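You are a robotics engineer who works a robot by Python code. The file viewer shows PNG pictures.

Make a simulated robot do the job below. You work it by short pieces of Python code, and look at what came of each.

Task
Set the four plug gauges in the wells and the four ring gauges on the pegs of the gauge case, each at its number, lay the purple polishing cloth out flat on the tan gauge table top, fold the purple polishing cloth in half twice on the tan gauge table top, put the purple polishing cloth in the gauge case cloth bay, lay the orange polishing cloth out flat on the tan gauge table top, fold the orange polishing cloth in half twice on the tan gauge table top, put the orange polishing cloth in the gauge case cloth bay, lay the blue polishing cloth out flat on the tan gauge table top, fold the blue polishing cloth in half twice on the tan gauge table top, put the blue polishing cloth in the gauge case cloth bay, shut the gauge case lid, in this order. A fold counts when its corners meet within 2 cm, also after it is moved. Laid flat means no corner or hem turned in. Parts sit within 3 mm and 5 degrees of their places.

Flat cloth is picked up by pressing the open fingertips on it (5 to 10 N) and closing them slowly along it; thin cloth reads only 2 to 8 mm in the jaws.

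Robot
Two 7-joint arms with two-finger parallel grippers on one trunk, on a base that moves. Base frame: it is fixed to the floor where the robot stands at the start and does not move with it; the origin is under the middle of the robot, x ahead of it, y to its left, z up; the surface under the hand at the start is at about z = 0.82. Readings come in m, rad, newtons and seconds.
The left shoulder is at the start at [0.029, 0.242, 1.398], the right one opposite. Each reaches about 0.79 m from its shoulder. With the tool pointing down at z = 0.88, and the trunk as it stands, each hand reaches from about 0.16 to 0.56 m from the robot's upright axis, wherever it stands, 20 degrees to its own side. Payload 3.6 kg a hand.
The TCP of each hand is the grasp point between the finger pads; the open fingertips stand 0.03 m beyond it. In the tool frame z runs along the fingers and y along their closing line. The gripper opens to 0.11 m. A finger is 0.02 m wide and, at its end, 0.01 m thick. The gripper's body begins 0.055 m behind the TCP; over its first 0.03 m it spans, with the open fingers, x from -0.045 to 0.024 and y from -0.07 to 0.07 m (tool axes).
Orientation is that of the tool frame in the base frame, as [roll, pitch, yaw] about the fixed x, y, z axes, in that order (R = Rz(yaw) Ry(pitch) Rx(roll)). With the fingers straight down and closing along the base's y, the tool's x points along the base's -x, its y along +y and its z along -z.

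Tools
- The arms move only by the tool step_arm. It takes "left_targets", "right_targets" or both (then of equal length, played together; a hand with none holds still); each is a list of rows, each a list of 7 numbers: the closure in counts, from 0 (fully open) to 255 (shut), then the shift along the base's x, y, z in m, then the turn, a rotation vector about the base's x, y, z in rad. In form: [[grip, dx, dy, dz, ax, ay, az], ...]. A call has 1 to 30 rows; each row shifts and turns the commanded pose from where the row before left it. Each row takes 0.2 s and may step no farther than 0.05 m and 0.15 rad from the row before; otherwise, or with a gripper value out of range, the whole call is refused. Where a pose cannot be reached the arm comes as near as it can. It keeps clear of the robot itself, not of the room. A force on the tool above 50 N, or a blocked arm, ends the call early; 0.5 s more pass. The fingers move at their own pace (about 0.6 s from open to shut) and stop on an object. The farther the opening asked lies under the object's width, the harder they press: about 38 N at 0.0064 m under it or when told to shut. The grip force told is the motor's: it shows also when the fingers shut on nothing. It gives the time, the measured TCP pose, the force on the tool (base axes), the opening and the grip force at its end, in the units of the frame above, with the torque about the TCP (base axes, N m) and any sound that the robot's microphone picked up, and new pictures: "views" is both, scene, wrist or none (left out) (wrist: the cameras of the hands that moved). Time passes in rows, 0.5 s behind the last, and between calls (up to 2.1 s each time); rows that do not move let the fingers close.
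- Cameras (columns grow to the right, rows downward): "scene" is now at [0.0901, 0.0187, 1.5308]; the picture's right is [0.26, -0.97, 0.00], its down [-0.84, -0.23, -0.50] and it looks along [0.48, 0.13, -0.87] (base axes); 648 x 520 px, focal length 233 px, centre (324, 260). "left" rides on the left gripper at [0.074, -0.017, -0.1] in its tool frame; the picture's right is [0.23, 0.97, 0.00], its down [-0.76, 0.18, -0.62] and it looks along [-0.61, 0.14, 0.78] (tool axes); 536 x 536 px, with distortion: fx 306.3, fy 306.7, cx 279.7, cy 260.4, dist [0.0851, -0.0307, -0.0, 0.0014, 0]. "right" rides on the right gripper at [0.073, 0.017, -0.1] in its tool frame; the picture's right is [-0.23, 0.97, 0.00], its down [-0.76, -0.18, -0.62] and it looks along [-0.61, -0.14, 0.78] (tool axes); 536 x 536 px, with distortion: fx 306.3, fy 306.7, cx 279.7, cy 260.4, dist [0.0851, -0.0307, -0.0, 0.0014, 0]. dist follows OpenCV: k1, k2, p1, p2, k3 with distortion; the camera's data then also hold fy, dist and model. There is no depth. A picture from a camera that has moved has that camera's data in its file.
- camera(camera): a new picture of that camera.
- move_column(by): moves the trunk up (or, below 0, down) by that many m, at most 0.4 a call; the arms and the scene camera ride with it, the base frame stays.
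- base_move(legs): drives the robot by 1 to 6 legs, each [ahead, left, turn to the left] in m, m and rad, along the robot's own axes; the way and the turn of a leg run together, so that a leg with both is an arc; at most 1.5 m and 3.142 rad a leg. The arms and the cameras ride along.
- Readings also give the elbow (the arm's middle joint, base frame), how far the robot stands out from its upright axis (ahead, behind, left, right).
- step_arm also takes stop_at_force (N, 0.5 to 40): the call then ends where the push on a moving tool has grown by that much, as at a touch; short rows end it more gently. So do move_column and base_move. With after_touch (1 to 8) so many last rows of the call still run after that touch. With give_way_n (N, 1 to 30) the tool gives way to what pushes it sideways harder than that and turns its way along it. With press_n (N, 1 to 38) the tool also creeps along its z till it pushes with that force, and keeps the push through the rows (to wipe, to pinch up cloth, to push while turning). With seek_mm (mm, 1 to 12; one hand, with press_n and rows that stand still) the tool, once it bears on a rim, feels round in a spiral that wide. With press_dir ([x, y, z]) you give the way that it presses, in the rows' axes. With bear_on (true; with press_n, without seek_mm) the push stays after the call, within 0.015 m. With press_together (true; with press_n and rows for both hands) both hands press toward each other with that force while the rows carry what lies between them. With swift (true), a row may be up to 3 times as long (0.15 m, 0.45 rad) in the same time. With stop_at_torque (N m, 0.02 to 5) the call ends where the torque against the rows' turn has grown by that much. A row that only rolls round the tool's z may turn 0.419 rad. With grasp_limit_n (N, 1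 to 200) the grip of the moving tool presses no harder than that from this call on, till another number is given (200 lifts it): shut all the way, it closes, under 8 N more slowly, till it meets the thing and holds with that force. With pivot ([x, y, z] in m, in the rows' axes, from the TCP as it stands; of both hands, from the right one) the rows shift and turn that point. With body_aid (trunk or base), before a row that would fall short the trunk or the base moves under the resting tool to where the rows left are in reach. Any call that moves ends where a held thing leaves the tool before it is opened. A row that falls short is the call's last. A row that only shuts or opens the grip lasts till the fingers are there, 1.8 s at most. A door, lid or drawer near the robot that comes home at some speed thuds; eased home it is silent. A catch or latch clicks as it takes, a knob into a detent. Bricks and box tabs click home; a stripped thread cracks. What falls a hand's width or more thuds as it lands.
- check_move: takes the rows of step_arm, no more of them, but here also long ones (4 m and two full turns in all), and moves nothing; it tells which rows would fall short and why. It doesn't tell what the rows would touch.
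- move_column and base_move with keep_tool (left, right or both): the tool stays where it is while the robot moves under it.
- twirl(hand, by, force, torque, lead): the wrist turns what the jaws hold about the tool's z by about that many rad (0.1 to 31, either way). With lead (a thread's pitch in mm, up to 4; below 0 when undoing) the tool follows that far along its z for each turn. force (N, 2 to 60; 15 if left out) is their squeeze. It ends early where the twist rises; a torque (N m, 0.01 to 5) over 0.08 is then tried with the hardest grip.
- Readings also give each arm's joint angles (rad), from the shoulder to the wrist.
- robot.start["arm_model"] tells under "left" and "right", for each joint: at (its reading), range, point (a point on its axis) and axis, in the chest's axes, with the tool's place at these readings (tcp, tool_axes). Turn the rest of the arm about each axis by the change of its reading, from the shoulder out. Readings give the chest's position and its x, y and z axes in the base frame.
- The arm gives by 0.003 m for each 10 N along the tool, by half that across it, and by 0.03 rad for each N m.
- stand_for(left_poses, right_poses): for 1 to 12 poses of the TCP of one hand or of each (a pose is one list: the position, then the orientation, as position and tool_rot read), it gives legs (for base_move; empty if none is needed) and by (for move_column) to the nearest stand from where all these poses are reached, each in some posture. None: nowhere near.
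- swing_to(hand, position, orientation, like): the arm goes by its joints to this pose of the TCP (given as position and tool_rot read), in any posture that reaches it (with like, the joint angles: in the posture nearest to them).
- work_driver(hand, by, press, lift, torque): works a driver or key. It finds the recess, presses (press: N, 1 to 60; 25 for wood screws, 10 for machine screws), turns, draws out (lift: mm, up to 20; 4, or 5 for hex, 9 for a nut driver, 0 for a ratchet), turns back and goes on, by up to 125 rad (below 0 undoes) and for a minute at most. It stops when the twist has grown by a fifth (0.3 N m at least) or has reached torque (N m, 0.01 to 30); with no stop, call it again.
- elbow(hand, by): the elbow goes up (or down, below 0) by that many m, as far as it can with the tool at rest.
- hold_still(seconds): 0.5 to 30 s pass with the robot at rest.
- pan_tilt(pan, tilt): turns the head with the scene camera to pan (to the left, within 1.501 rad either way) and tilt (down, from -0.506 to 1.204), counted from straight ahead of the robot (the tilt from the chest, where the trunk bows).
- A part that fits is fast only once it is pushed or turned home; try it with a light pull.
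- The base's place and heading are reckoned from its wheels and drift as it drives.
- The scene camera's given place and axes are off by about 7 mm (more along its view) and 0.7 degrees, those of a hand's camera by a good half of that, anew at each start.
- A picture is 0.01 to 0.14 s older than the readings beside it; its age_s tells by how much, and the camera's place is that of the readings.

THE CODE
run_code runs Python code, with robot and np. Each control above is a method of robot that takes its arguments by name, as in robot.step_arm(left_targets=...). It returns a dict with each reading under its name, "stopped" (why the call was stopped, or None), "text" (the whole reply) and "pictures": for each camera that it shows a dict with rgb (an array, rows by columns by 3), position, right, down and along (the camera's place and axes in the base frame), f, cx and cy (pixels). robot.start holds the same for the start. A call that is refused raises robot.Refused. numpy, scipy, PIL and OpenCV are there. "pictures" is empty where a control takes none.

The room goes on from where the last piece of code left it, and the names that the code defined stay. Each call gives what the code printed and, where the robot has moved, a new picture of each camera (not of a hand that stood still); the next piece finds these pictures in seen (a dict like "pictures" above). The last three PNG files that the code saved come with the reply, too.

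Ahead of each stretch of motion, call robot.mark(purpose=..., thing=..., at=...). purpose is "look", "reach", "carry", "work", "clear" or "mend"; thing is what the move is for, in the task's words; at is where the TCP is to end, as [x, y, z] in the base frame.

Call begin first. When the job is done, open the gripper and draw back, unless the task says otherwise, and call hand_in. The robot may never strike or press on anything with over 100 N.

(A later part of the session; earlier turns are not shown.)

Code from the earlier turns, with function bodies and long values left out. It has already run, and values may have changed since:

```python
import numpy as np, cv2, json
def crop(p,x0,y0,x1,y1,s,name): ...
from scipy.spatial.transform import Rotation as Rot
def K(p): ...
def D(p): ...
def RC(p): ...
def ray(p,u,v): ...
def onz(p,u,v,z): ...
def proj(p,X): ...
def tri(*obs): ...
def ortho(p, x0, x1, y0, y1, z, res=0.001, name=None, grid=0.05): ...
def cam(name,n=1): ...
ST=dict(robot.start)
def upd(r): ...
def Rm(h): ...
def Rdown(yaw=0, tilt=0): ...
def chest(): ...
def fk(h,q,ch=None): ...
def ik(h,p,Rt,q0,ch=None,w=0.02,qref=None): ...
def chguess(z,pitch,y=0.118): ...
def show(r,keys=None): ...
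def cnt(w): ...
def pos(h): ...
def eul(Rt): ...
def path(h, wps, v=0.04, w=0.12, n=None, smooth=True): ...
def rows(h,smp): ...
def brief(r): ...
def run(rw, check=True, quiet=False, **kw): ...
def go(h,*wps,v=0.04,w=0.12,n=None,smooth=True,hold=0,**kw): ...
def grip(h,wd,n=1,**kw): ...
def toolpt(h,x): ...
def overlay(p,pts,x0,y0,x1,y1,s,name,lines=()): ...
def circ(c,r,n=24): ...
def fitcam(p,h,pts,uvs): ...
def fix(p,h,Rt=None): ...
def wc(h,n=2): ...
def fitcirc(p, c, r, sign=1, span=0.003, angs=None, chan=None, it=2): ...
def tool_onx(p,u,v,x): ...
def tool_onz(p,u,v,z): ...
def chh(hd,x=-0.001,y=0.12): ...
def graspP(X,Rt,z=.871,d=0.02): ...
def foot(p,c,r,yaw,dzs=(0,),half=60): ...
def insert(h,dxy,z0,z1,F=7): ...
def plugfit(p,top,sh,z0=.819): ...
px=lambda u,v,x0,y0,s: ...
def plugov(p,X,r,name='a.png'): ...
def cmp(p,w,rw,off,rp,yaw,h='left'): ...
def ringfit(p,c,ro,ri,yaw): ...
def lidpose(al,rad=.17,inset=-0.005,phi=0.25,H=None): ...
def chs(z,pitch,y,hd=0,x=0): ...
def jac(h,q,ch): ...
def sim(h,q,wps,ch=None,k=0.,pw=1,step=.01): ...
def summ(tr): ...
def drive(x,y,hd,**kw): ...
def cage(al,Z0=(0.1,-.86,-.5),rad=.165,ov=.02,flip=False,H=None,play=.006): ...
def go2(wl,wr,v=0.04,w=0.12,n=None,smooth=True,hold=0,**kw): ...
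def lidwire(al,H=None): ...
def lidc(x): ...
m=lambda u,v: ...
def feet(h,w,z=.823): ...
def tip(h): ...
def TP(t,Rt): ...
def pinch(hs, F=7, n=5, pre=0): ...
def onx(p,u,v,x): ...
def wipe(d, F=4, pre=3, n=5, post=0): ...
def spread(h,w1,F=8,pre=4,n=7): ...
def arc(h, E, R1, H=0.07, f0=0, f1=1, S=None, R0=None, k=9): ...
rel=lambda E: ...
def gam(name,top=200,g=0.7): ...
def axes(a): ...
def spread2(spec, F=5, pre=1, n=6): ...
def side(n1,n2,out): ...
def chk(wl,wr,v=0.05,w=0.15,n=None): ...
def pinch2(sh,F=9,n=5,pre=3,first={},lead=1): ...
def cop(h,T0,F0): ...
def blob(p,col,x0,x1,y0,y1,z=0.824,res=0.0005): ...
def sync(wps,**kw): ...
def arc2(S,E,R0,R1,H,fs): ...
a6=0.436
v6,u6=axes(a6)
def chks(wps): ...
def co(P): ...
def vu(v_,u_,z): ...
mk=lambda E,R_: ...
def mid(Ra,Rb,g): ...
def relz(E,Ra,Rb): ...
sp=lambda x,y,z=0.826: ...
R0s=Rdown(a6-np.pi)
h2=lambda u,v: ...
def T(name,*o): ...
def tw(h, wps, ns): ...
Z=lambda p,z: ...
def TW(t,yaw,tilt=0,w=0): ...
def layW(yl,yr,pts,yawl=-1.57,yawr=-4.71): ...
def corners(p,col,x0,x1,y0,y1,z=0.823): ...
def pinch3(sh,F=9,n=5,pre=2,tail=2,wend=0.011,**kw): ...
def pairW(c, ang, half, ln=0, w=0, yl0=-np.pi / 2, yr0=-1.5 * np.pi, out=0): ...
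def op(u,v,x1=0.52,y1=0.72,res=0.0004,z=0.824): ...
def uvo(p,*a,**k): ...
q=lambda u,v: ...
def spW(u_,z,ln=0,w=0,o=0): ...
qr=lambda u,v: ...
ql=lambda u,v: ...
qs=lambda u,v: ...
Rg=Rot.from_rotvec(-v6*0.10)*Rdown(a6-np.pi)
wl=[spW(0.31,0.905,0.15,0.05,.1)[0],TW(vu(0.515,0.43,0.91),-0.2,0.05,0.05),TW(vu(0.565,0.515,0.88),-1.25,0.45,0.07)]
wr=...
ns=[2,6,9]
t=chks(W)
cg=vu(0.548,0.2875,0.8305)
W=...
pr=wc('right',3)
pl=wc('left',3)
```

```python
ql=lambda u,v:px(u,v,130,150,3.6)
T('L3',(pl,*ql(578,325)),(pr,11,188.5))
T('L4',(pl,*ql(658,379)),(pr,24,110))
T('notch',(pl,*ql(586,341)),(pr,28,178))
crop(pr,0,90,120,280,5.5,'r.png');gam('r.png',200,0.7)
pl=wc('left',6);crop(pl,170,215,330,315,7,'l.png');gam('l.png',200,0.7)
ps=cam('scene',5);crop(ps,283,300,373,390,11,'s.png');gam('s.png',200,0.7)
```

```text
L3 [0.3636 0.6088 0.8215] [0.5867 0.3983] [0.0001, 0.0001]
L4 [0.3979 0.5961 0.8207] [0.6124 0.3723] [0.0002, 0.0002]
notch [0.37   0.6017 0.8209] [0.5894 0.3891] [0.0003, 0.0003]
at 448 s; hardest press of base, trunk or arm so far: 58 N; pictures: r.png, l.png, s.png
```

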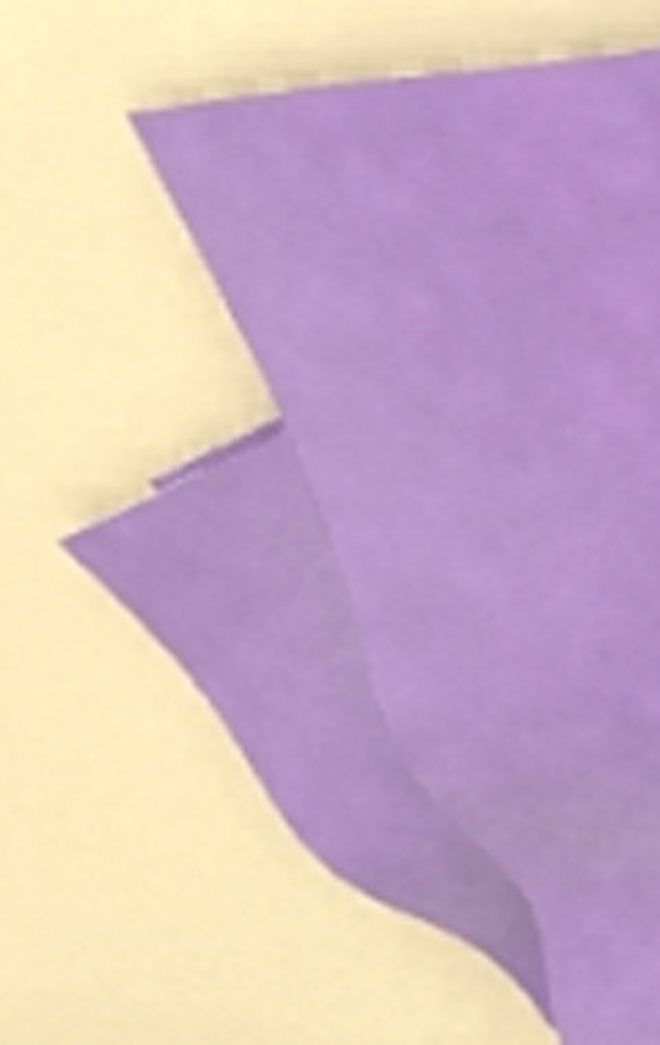

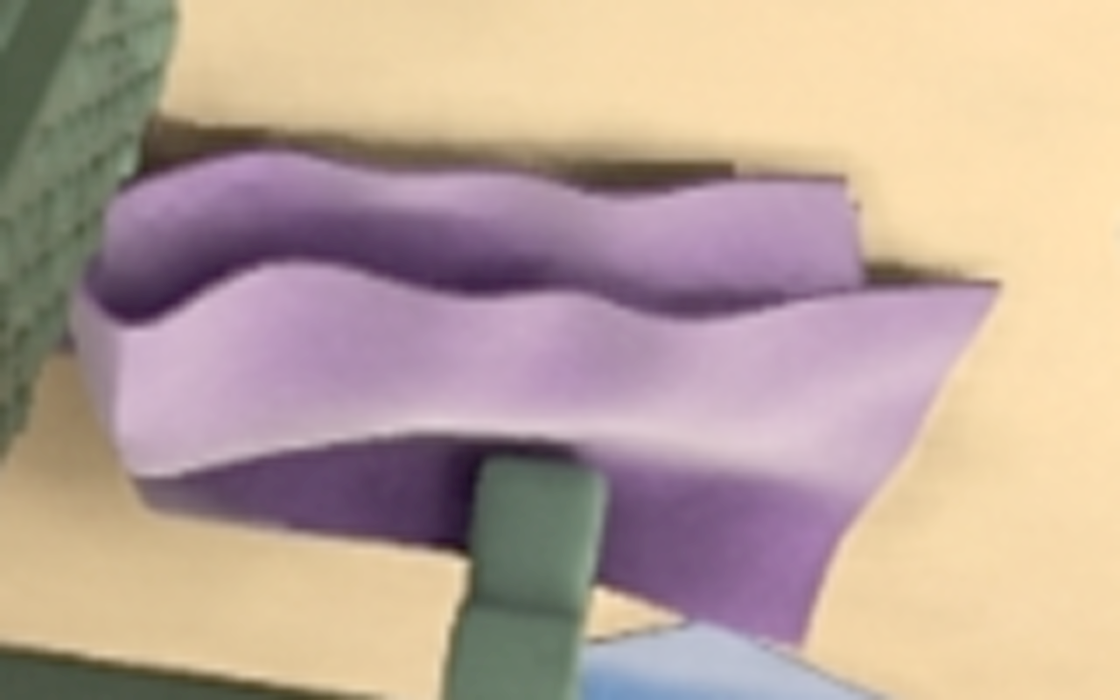

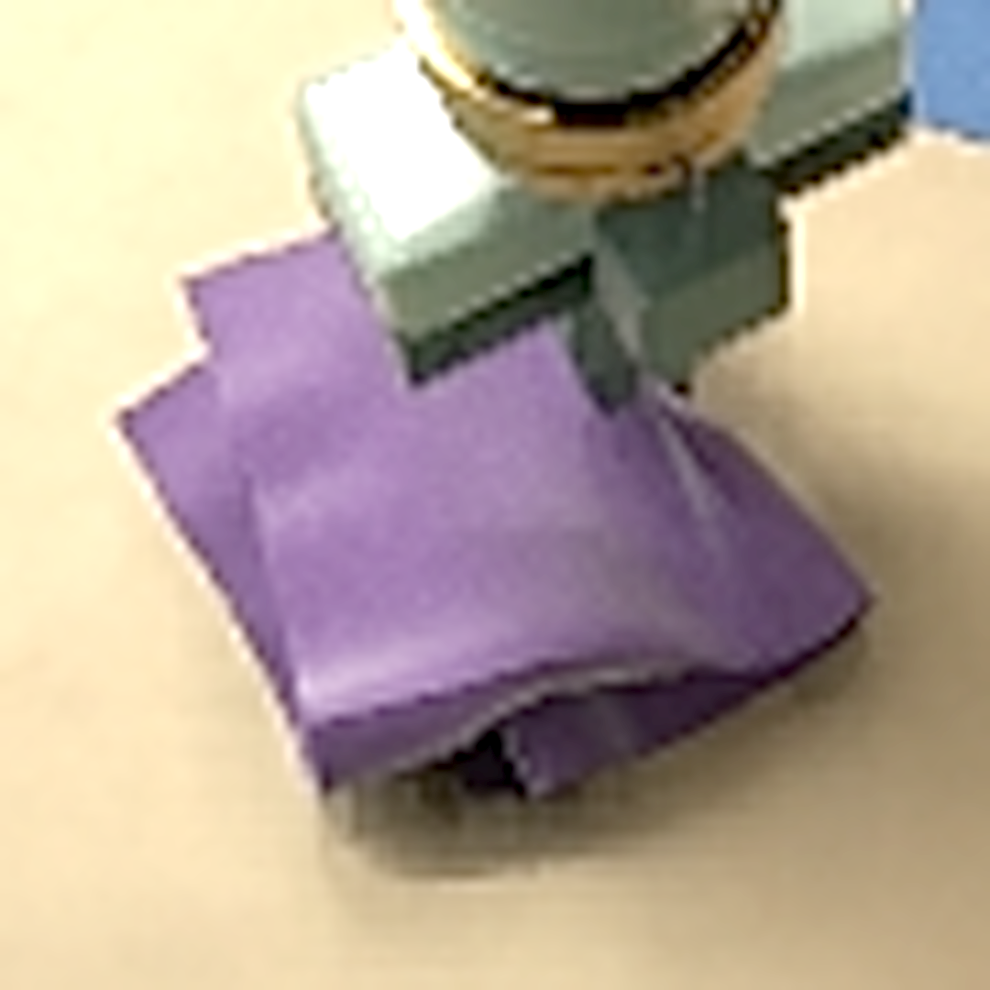

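```python
vg=0.548
wps=[(TP(vu(vg,0.295,0.865),Rg),Rg,0),(TP(vu(vg,0.33,0.92),R0s),R0s,0),(TP(vu(vg,0.365,0.952),R0s),R0s,0)]
robot.mark(purpose='mend',thing='purple polishing cloth',at=[float(x) for x in wps[-1][0]])
r=go('right',*wps,v=0.02,hold=2)
pr=wc('right',1);pl=wc('left',1);ps=cam('scene',2)
crop(pr,150,0,400,260,4,'r.png');gam('r.png',200,0.7)
crop(pl,130,150,430,340,3.6,'l.png');gam('l.png',200,0.7)
crop(ps,265,280,355,370,11,'s.png');gam('s.png',200,0.7)
```

```text
t 450.7
 left p [0.2912, 0.7181, 0.9064] rot [3.135, 0.457, 1.887] F [-0.3, -0.1, 0.3] w 0.0699 gf 0.0 elbow [0.13 1.05 1.12] q [ 1.   1.2 -1.3  2.4  1.4 -1.2  0.3]
 right p [0.3426, 0.5622, 0.9813] rot [-3.138, -0.005, 0.429] F [0.0, 0.0, -0.2] w 0.0034 gf 12.3 elbow [0.33 0.28 1.23] q [ 1.8  0.1 -1.8  1.8 -2.   1.6  0.7]
 >> right joints allow a turn about the tool's z of: [2.793, -3.665]
at 451 s; hardest press of base, trunk or arm so far: 58 N; pictures: scene, right, r.png, l.png, s.png
```

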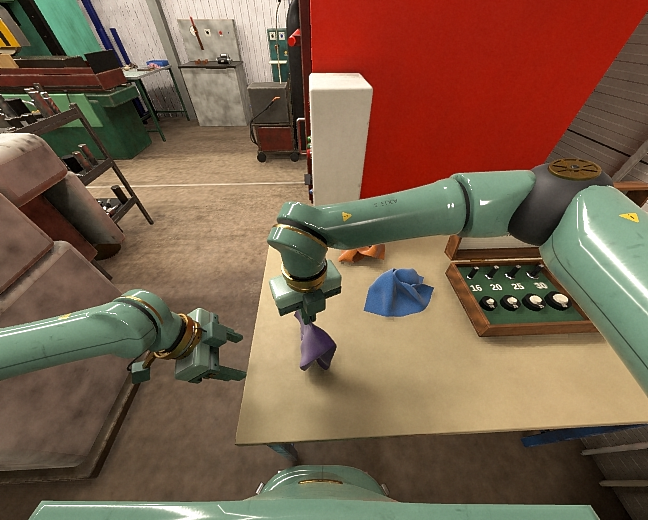

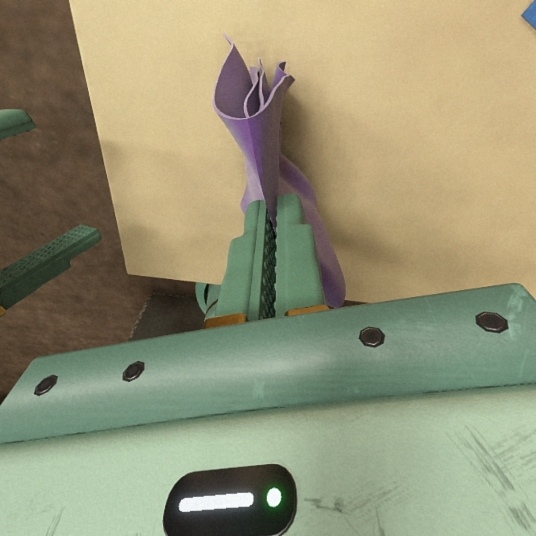

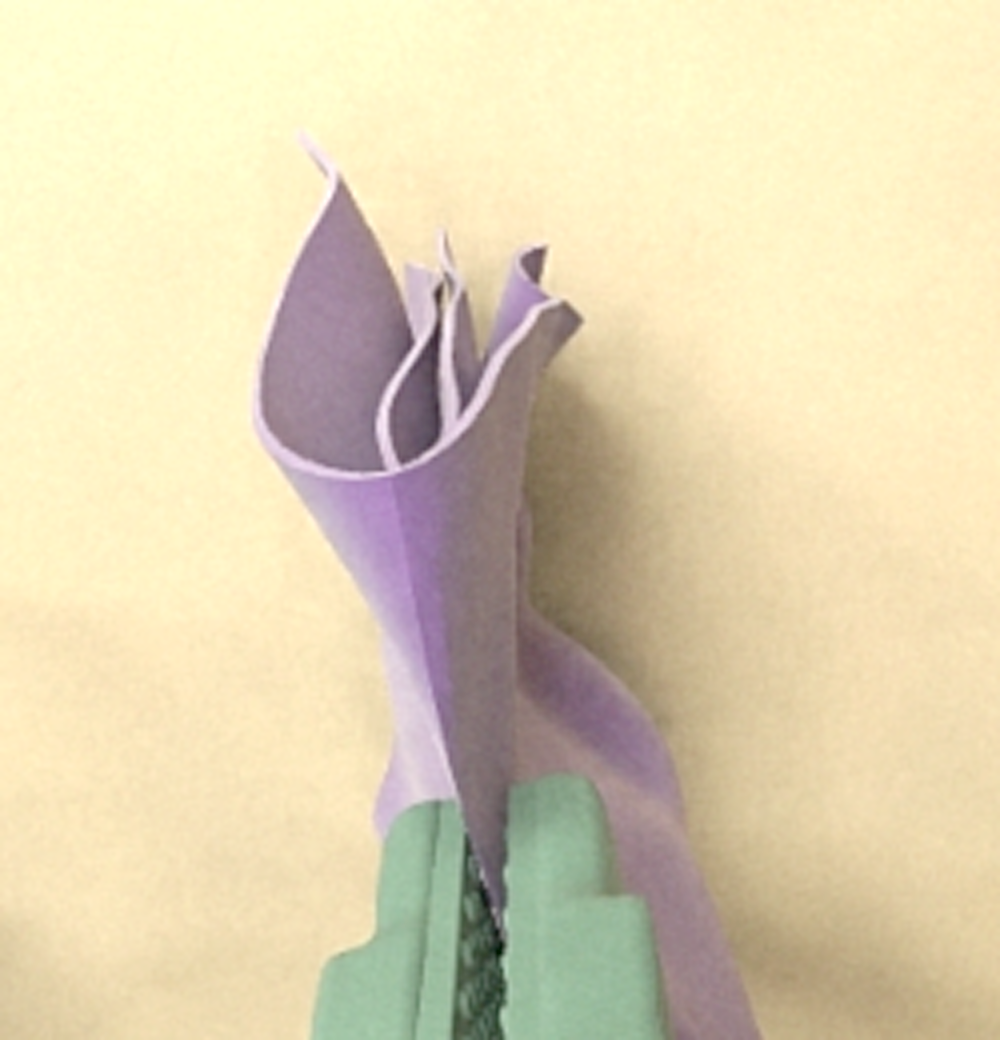

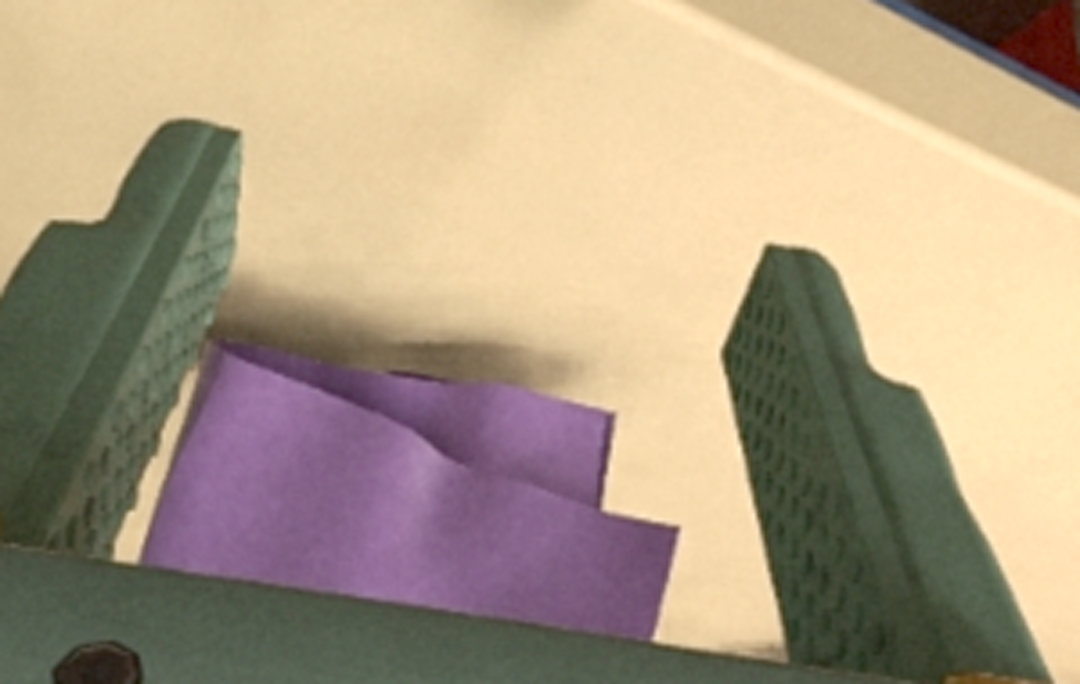

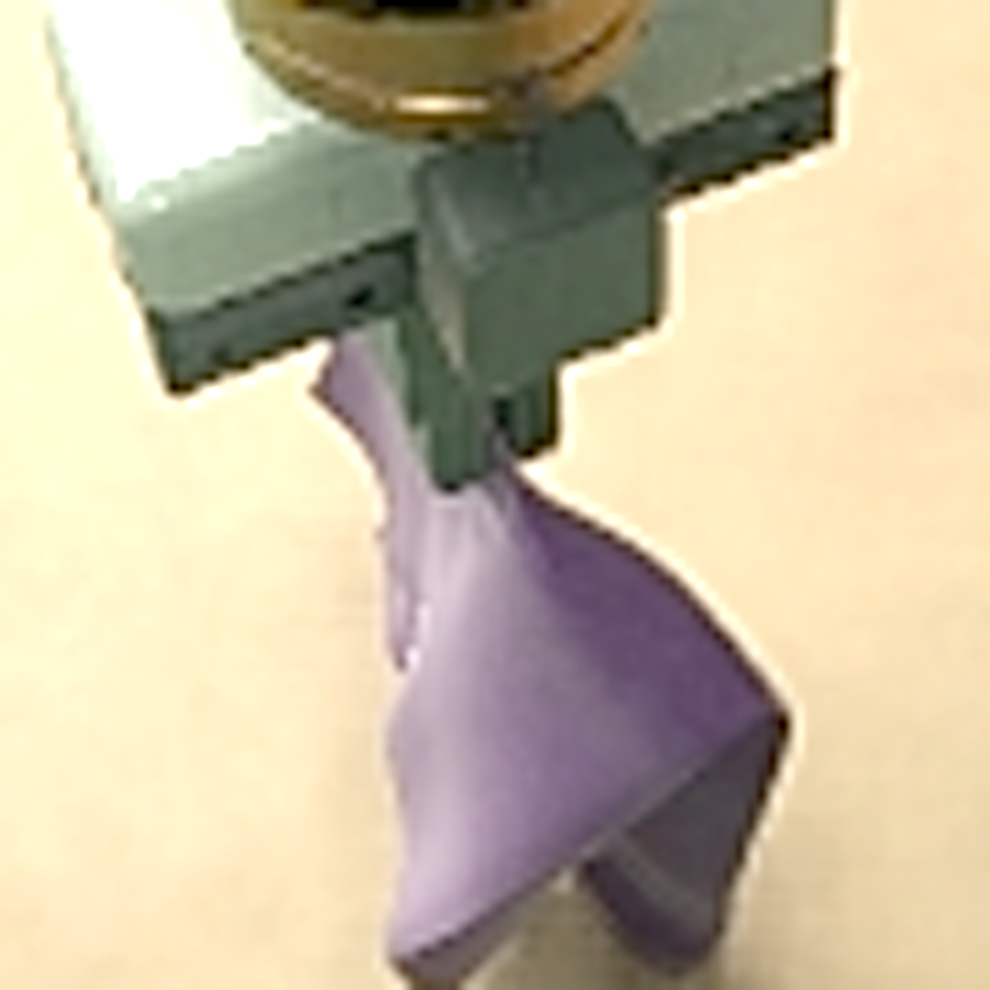

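```python
def oneW(v_,u_,z,ln,w=0,base=None):
    R_=Rot.from_rotvec(v6*ln)*(R0s if base is None else base);return (TP(vu(v_,u_,z),R_),R_,w)
wps=[oneW(vg,0.37,0.942,0.35),oneW(vg,0.342,0.926,0.5),oneW(vg,0.305,0.89,0.6),oneW(vg,0.28,0.86,0.65),oneW(vg,0.268,0.845,0.65)]
W={'right':tw('right',wps,[3,2,3,2,2])}
t=chks(W);print(t)
if 'every row' in t:
    robot.mark(purpose='mend',thing='purple polishing cloth',at=[float(x) for x in wps[-1][0]])
    r=sync(W)
    pr=wc('right',2);pl=wc('left',2);ps=cam('scene',2)
    crop(pr,40,20,340,300,3.5,'r.png');gam('r.png',200,0.7)
    crop(ps,283,300,373,390,11,'s.png');gam('s.png',200,0.7)
```

```text
every row is in reach
t 454.5
 left p [0.2912, 0.7181, 0.9064] rot [3.135, 0.457, 1.887] F [-0.2, 0.0, 0.5] w 0.0699 gf 0.1 elbow [0.13 1.05 1.12] q [ 1.   1.2 -1.3  2.4  1.4 -1.2  0.3]
 right p [0.3906, 0.457, 0.8696] rot [-2.492, -0.005, 0.443] F [-0.3, 0.1, -0.2] w 0.0034 gf 12.7 elbow [0.26 0.14 1.1 ] q [ 1.3  0.6 -1.5  1.6 -1.6  1.3 -0. ]
 >> right joints allow a turn about the tool's z of: [2.967, -2.967]
at 455 s; hardest press of base, trunk or arm so far: 58 N; pictures: scene, right, r.png, s.png
```

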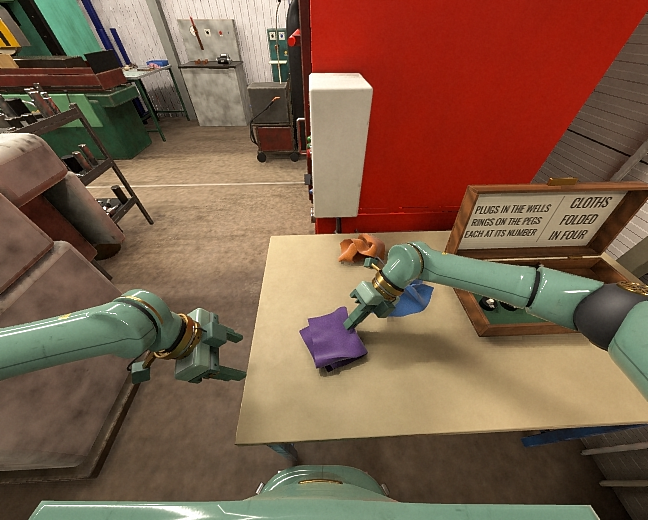

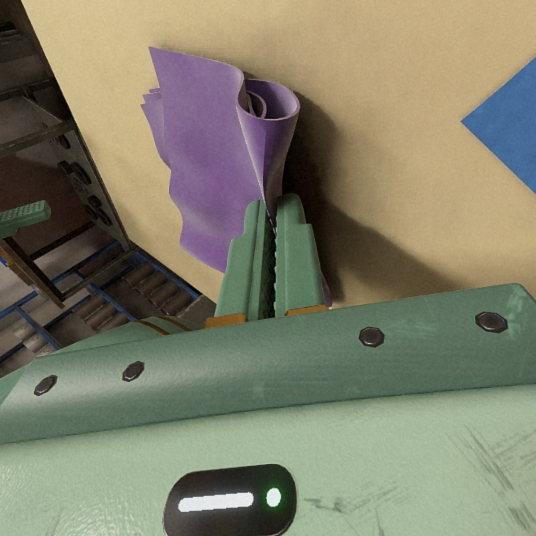

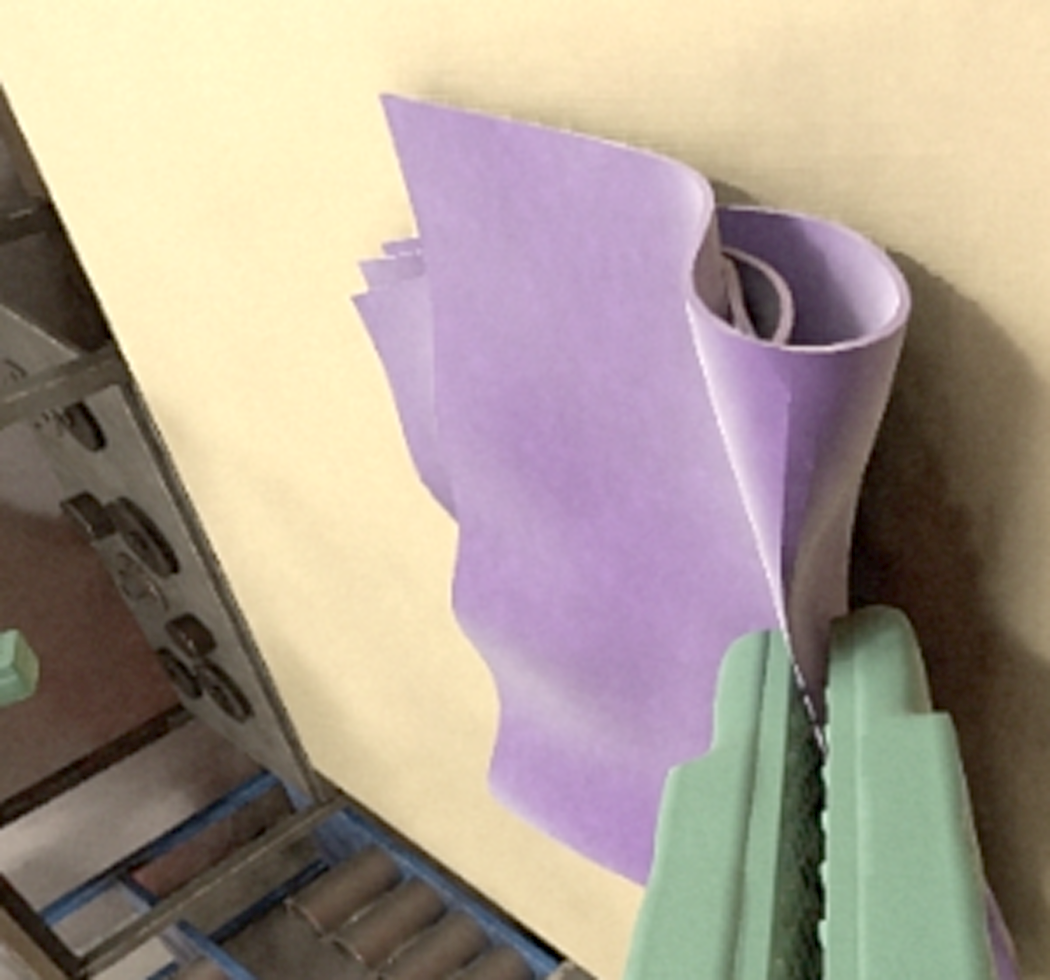

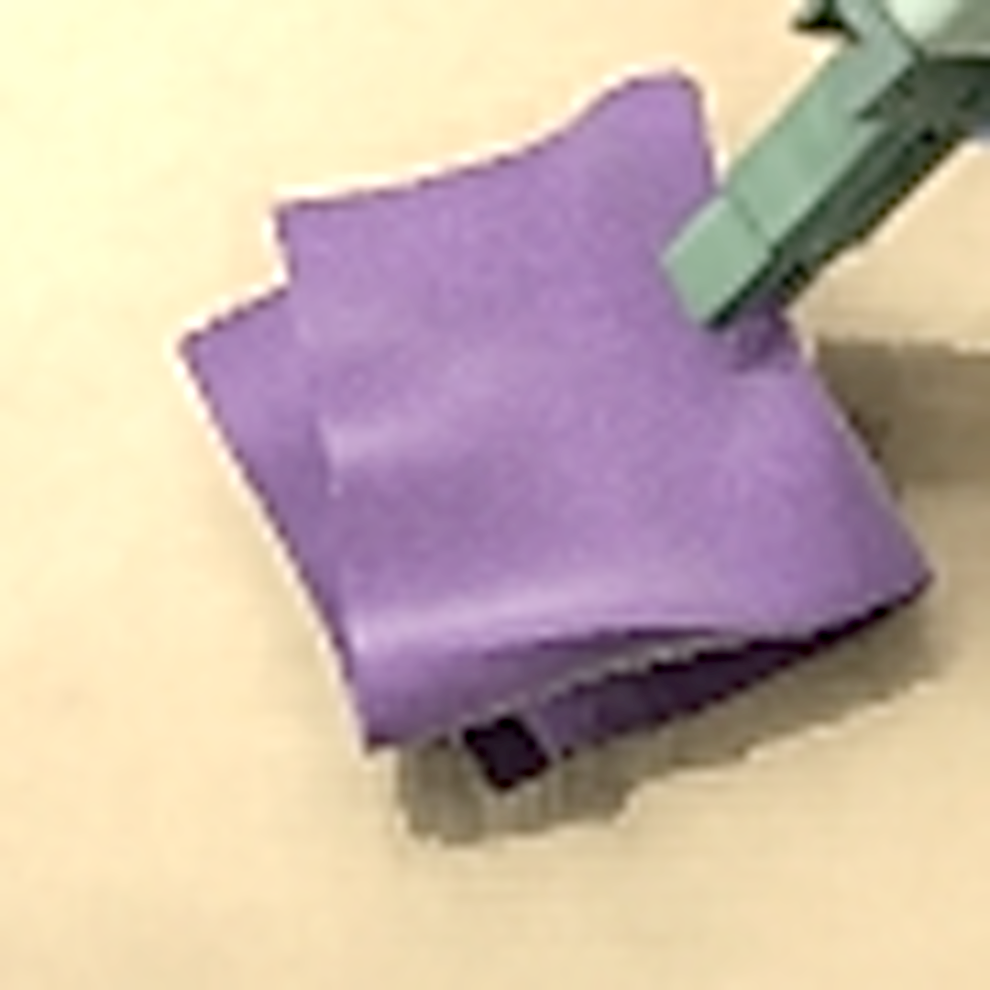

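```python
wps=[oneW(vg,0.266,0.846,0.65,0.02),oneW(vg,0.262,0.85,0.62,0.045),oneW(vg,0.262,0.885,0.45,0.045),oneW(0.585,0.33,0.885,0.0,0.036)]
W={'right':tw('right',wps,[2,2,3,4])}
t=chks(W);print(t)
if 'every row' in t:
    robot.mark(purpose='mend',thing='purple polishing cloth',at=[float(x) for x in wps[-1][0]])
    r=sync(W)
    pr=wc('right',3);pl=wc('left',4);ps=cam('scene',4)
    crop(pr,120,60,420,330,3.5,'r.png');gam('r.png',200,0.7)
    crop(ps,283,300,373,390,11,'s.png');gam('s.png',200,0.7)
    crop(pl,170,215,330,315,7,'l.png');gam('l.png',200,0.7)
```

```text
every row is in reach
t 457.5
 left p [0.2911, 0.7185, 0.9064] rot [3.135, 0.457, 1.887] F [0.0, 0.2, 0.5] w 0.0699 gf 0.0 elbow [0.13 1.05 1.12] q [ 1.   1.2 -1.3  2.4  1.4 -1.2  0.3]
 right p [0.3911, 0.5472, 0.9147] rot [-3.142, 0.003, 0.433] F [-0.2, -0.1, 0.1] w 0.0354 gf 0.0 elbow [0.33 0.27 1.18] q [ 1.6  0.1 -1.8  1.6 -2.1  1.6  0.5]
 >> right joints allow a turn about the tool's z of: [2.793, -3.665]
at 457 s; hardest press of base, trunk or arm so far: 58 N; pictures: scene, right, r.png, s.png, l.png
```

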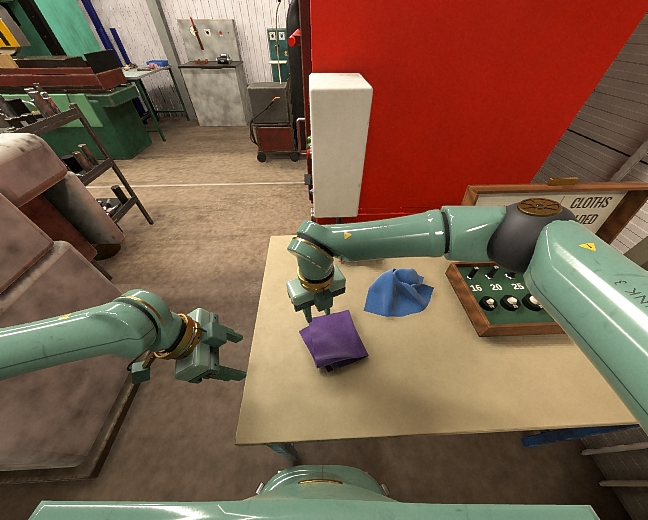

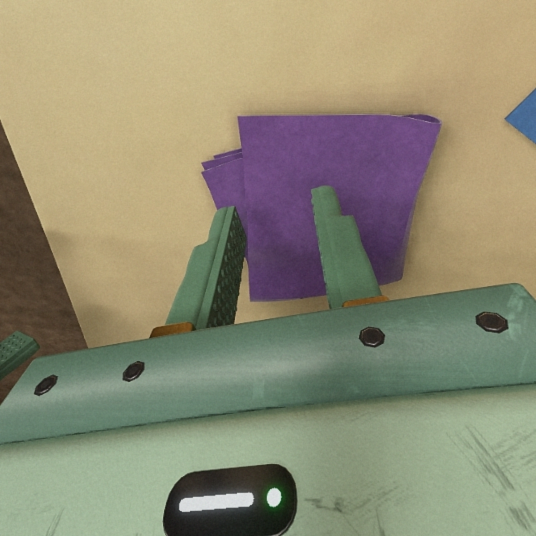

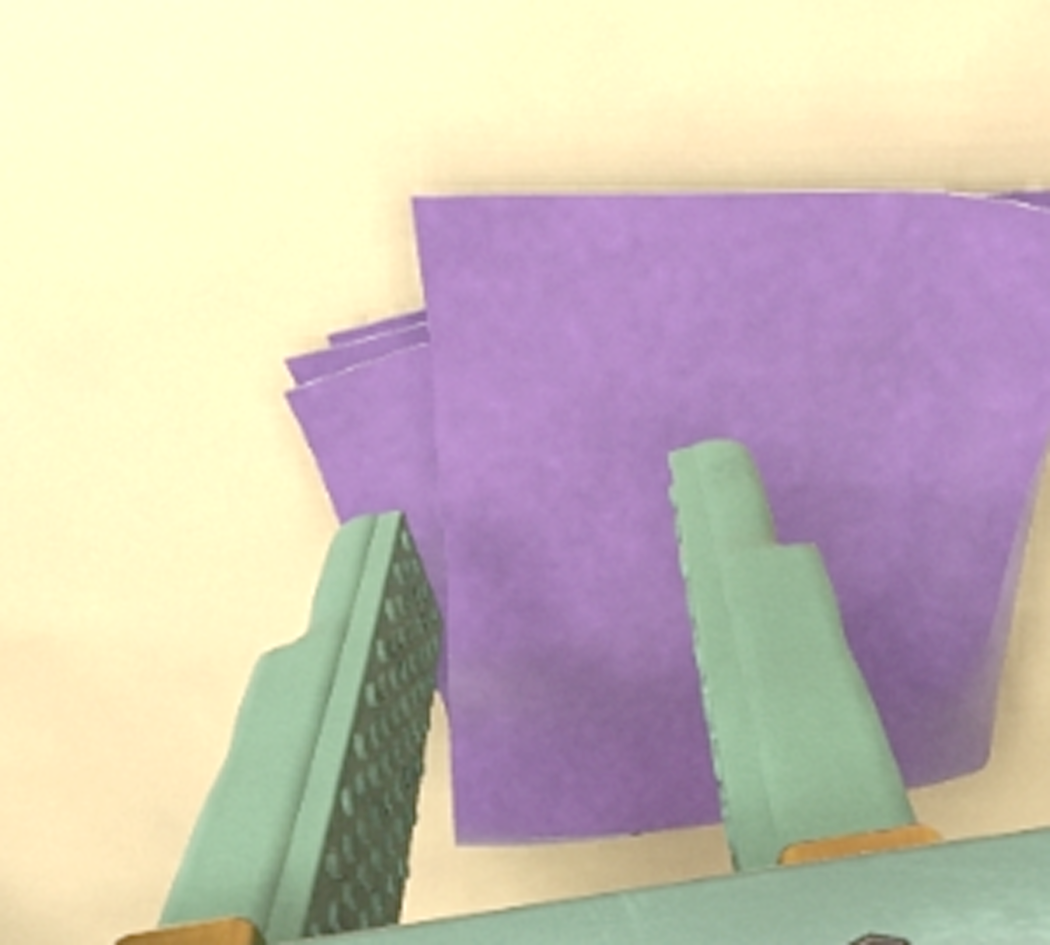

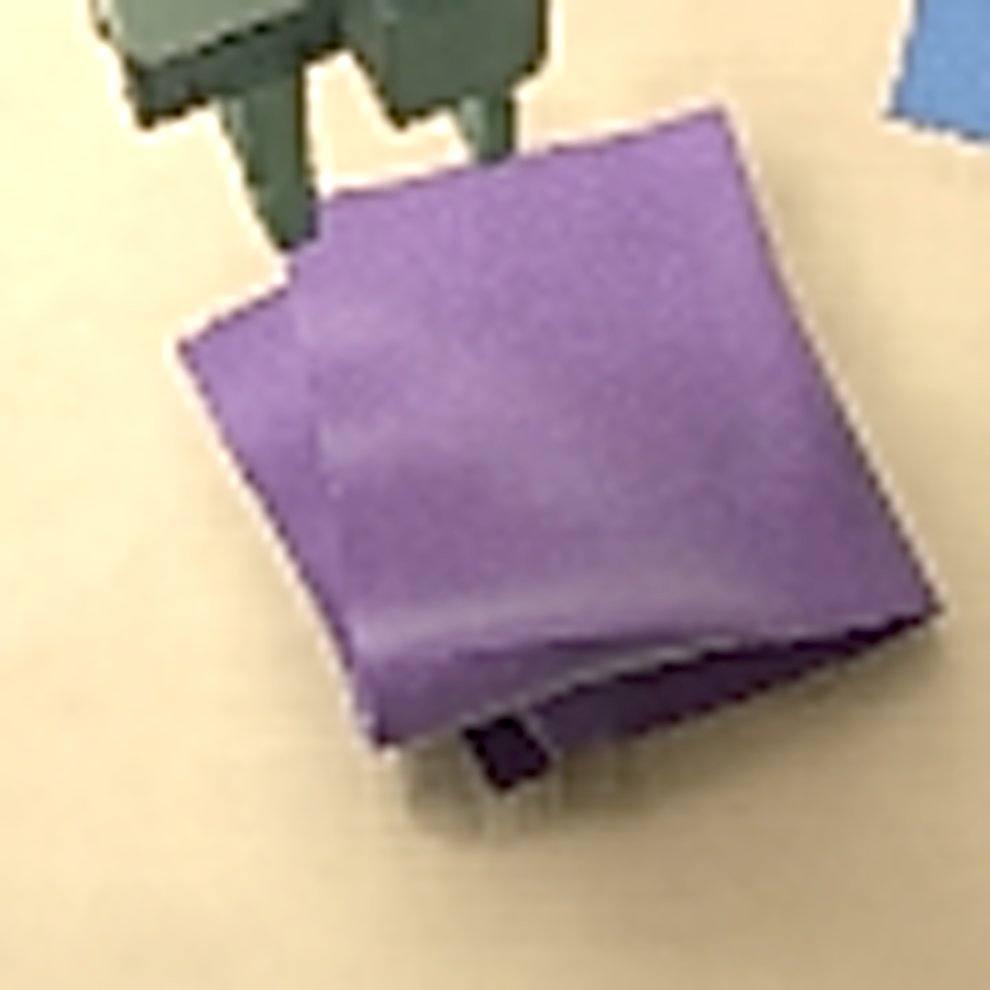

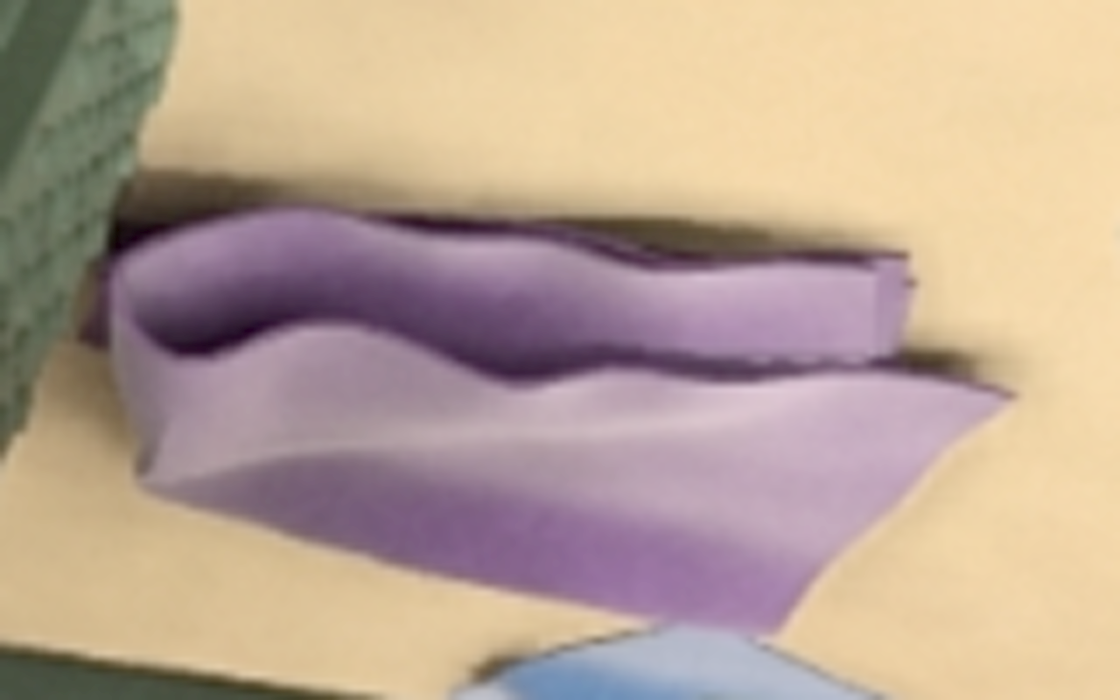

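```python
qr=lambda u,v:px(u,v,120,60,3.5);ql=lambda u,v:px(u,v,170,215,7)
L4=T('L4',(pl,*ql(1017,394)),(pr,*qr(413,197)))
L3=T('L3',(pl,*ql(875,265)),(pr,*qr(285,392)))
L2=T('L2',(pl,*ql(908,254)),(pr,*qr(285,359)))
L1=T('L1',(pl,*ql(916,281)),(pr,*qr(327,335)))
for uv in[(600,194),(800,191),(430,345),(440,600)]: print(uv,co(onz(pr,*qr(*uv),.824)))
T('upper near',(ps,*qs(375,750)),(pl,*ql(113,268)))
T('lower near tip',(ps,*qs(500,795)),(pr,*qr(637,833)))
T('apex',(ps,*qs(940,610)),(pr,*qr(988,765)))
```

```text
L4 [0.4152 0.5766 0.8263] [0.6199 0.3473] [0.0, 0.0]
L3 [0.3773 0.5958 0.8245] [0.5936 0.3807] [0.0002, 0.0002]
L2 [0.3821 0.5965 0.8215] [0.5983 0.3793] [0.0002, 0.0002]
L1 [0.388  0.5895 0.821 ] [0.6006 0.3705] [0.0001, 0.0001]
(600, 194) [0.6129 0.318 ]
(800, 191) [0.6056 0.2864]
(430, 345) [0.5959 0.3524]
(440, 600) [0.5441 0.3669]
upper near [0.2877 0.5508 0.8392] [0.4934 0.3778] [0.0027, 0.0027]
lower near tip [0.2865 0.5169 0.8328] [0.478  0.3475] [0.0097, 0.0097]
apex [0.322  0.4338 0.8291] [0.4751 0.2572] [0.0006, 0.0006]
at 457 s; hardest press of base, trunk or arm so far: 58 N; pictures: none, as the robot has not moved
```

```python
Rq=Rot.from_rotvec(-v6*0.05)*Rdown(a6-0.18-np.pi)
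yq=Rdown(a6-0.18-np.pi).apply([0,1,0]);yq*=np.sign(yq@u6);xq=np.array([yq[1],-yq[0],0])
cq=Z(L4-yq*(0.009+0.018)-xq*0.007,0.827);print(co(cq),co(yq))
robot.mark(purpose='mend',thing='purple polishing cloth',at=[float(x) for x in TP(cq,Rq)])
r=go('right',(TP(cq+[0,0,0.025],Rq),Rq,0.036),(TP(cq,Rq),Rq,0.036),v=0.02,quiet=True)
F0=np.array(ST['right_ft_force']);T0=np.array(ST['right_torque']);print(F0)
pr=wc('right',2);crop(pr,130,100,400,290,4,'a.png');gam('a.png',200,0.7)
r=pinch3({'right':-yq*0.013},F=8,n=5,pre=3)
print(cop('right',T0,F0),co(tip('right')),tip('right'))
pr=wc('right',3)
crop(pr,130,100,400,290,4,'r.png');gam('r.png',200,0.7)
```

```text
[0.6082 0.322 ] [0.179  0.9838]
[ 0.5 -0.3  2.6]
t 465.5
 left p [0.2907, 0.7184, 0.9066] rot [3.135, 0.457, 1.887] F [0.4, 0.1, 0.8] w 0.0699 gf 0.0 elbow [0.13 1.05 1.12] q [ 1.   1.2 -1.3  2.4  1.4 -1.2  0.3]
 right p [0.4178, 0.5386, 0.8562] rot [3.093, -0.009, 0.257] F [-0.1, 2.0, 8.1] w 0.0016 gf 3.6 elbow [0.32 0.29 1.14] q [ 1.5  0.1 -1.9  1.4 -2.2  1.5  0.6]
 >> right joints allow a turn about the tool's z of: [2.618, -3.665]
(array([-0.0095,  0.0108]), array([ 0.1, -2.1, -5.6])) [0.6062 0.3103] [0.4184 0.5373 0.8262]
at 466 s; hardest press of base, trunk or arm so far: 58 N; pictures: scene, right, a.png, r.png
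```

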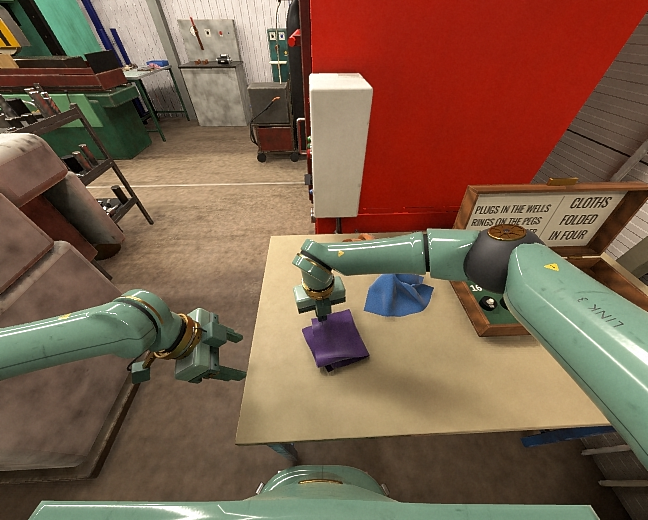

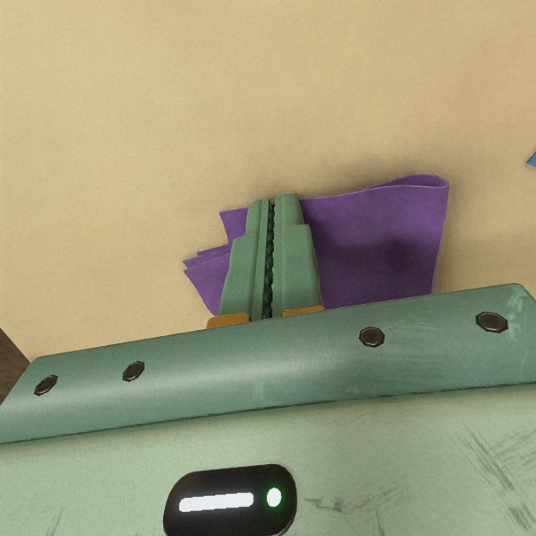

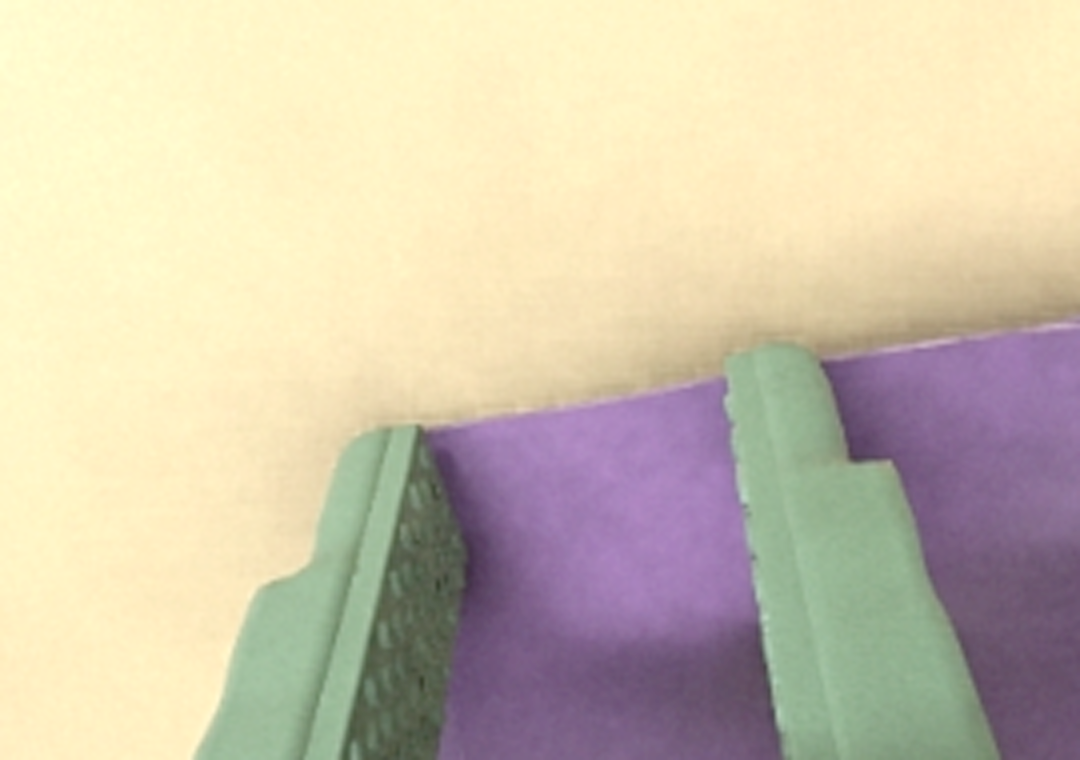

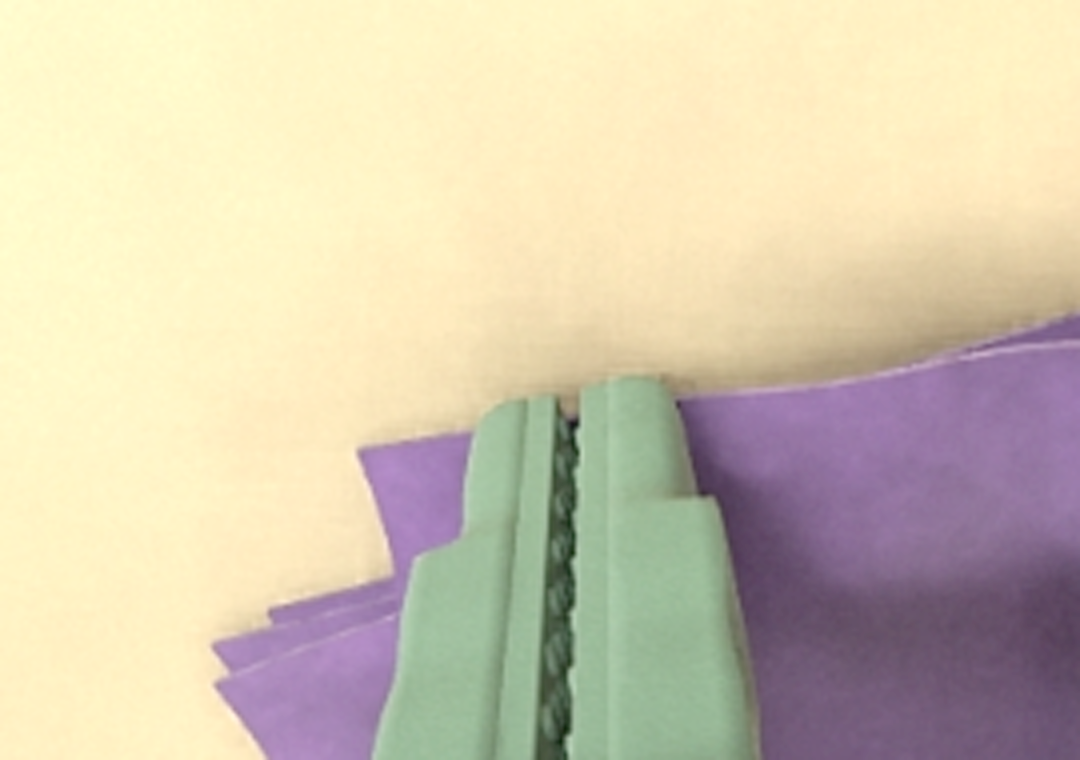

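```python
AP=vu(0.475,0.257,0);t0=tip('right');R0_=Rm('right')
def rotA(ang,dz,w=0):
    Q=Rot.from_euler('z',ang);p=AP+Q.apply(t0-AP)+[0,0,dz];return (TP(p,Q*R0_),Q*R0_,w)
robot.mark(purpose='mend',thing='purple polishing cloth',at=[float(x) for x in rotA(0.24,0.008)[0]])
W={'right':tw('right',[rotA(0.02,0.009),rotA(0.25,0.009)],[2,4])}
r=sync(W)
pr=wc('right',3);pl=wc('left',3)
crop(pr,130,100,400,290,4,'r.png');gam('r.png',200,0.7)
crop(pl,170,215,330,315,7,'l.png');gam('l.png',200,0.7)
```

```text
t 466.7
 left p [0.2912, 0.7182, 0.9065] rot [3.135, 0.457, 1.887] F [0.0, 0.1, 0.6] w 0.0699 gf 0.0 elbow [0.13 1.05 1.12] q [ 1.   1.2 -1.3  2.4  1.4 -1.2  0.3]
 right p [0.404, 0.5475, 0.862] rot [3.091, -0.007, 0.377] F [0.5, -0.1, 0.3] w 0.0005 gf 0.0 elbow [0.32 0.29 1.15] q [ 1.5  0.1 -1.9  1.4 -2.2  1.5  0.6]
 >> right joints allow a turn about the tool's z of: [2.793, -3.665]
 >> stopped in row 4 (right hand): the held thing left the tool; the commanded pose is now the measured one
at 467 s; hardest press of base, trunk or arm so far: 58 N; pictures: scene, right, r.png, l.png
```

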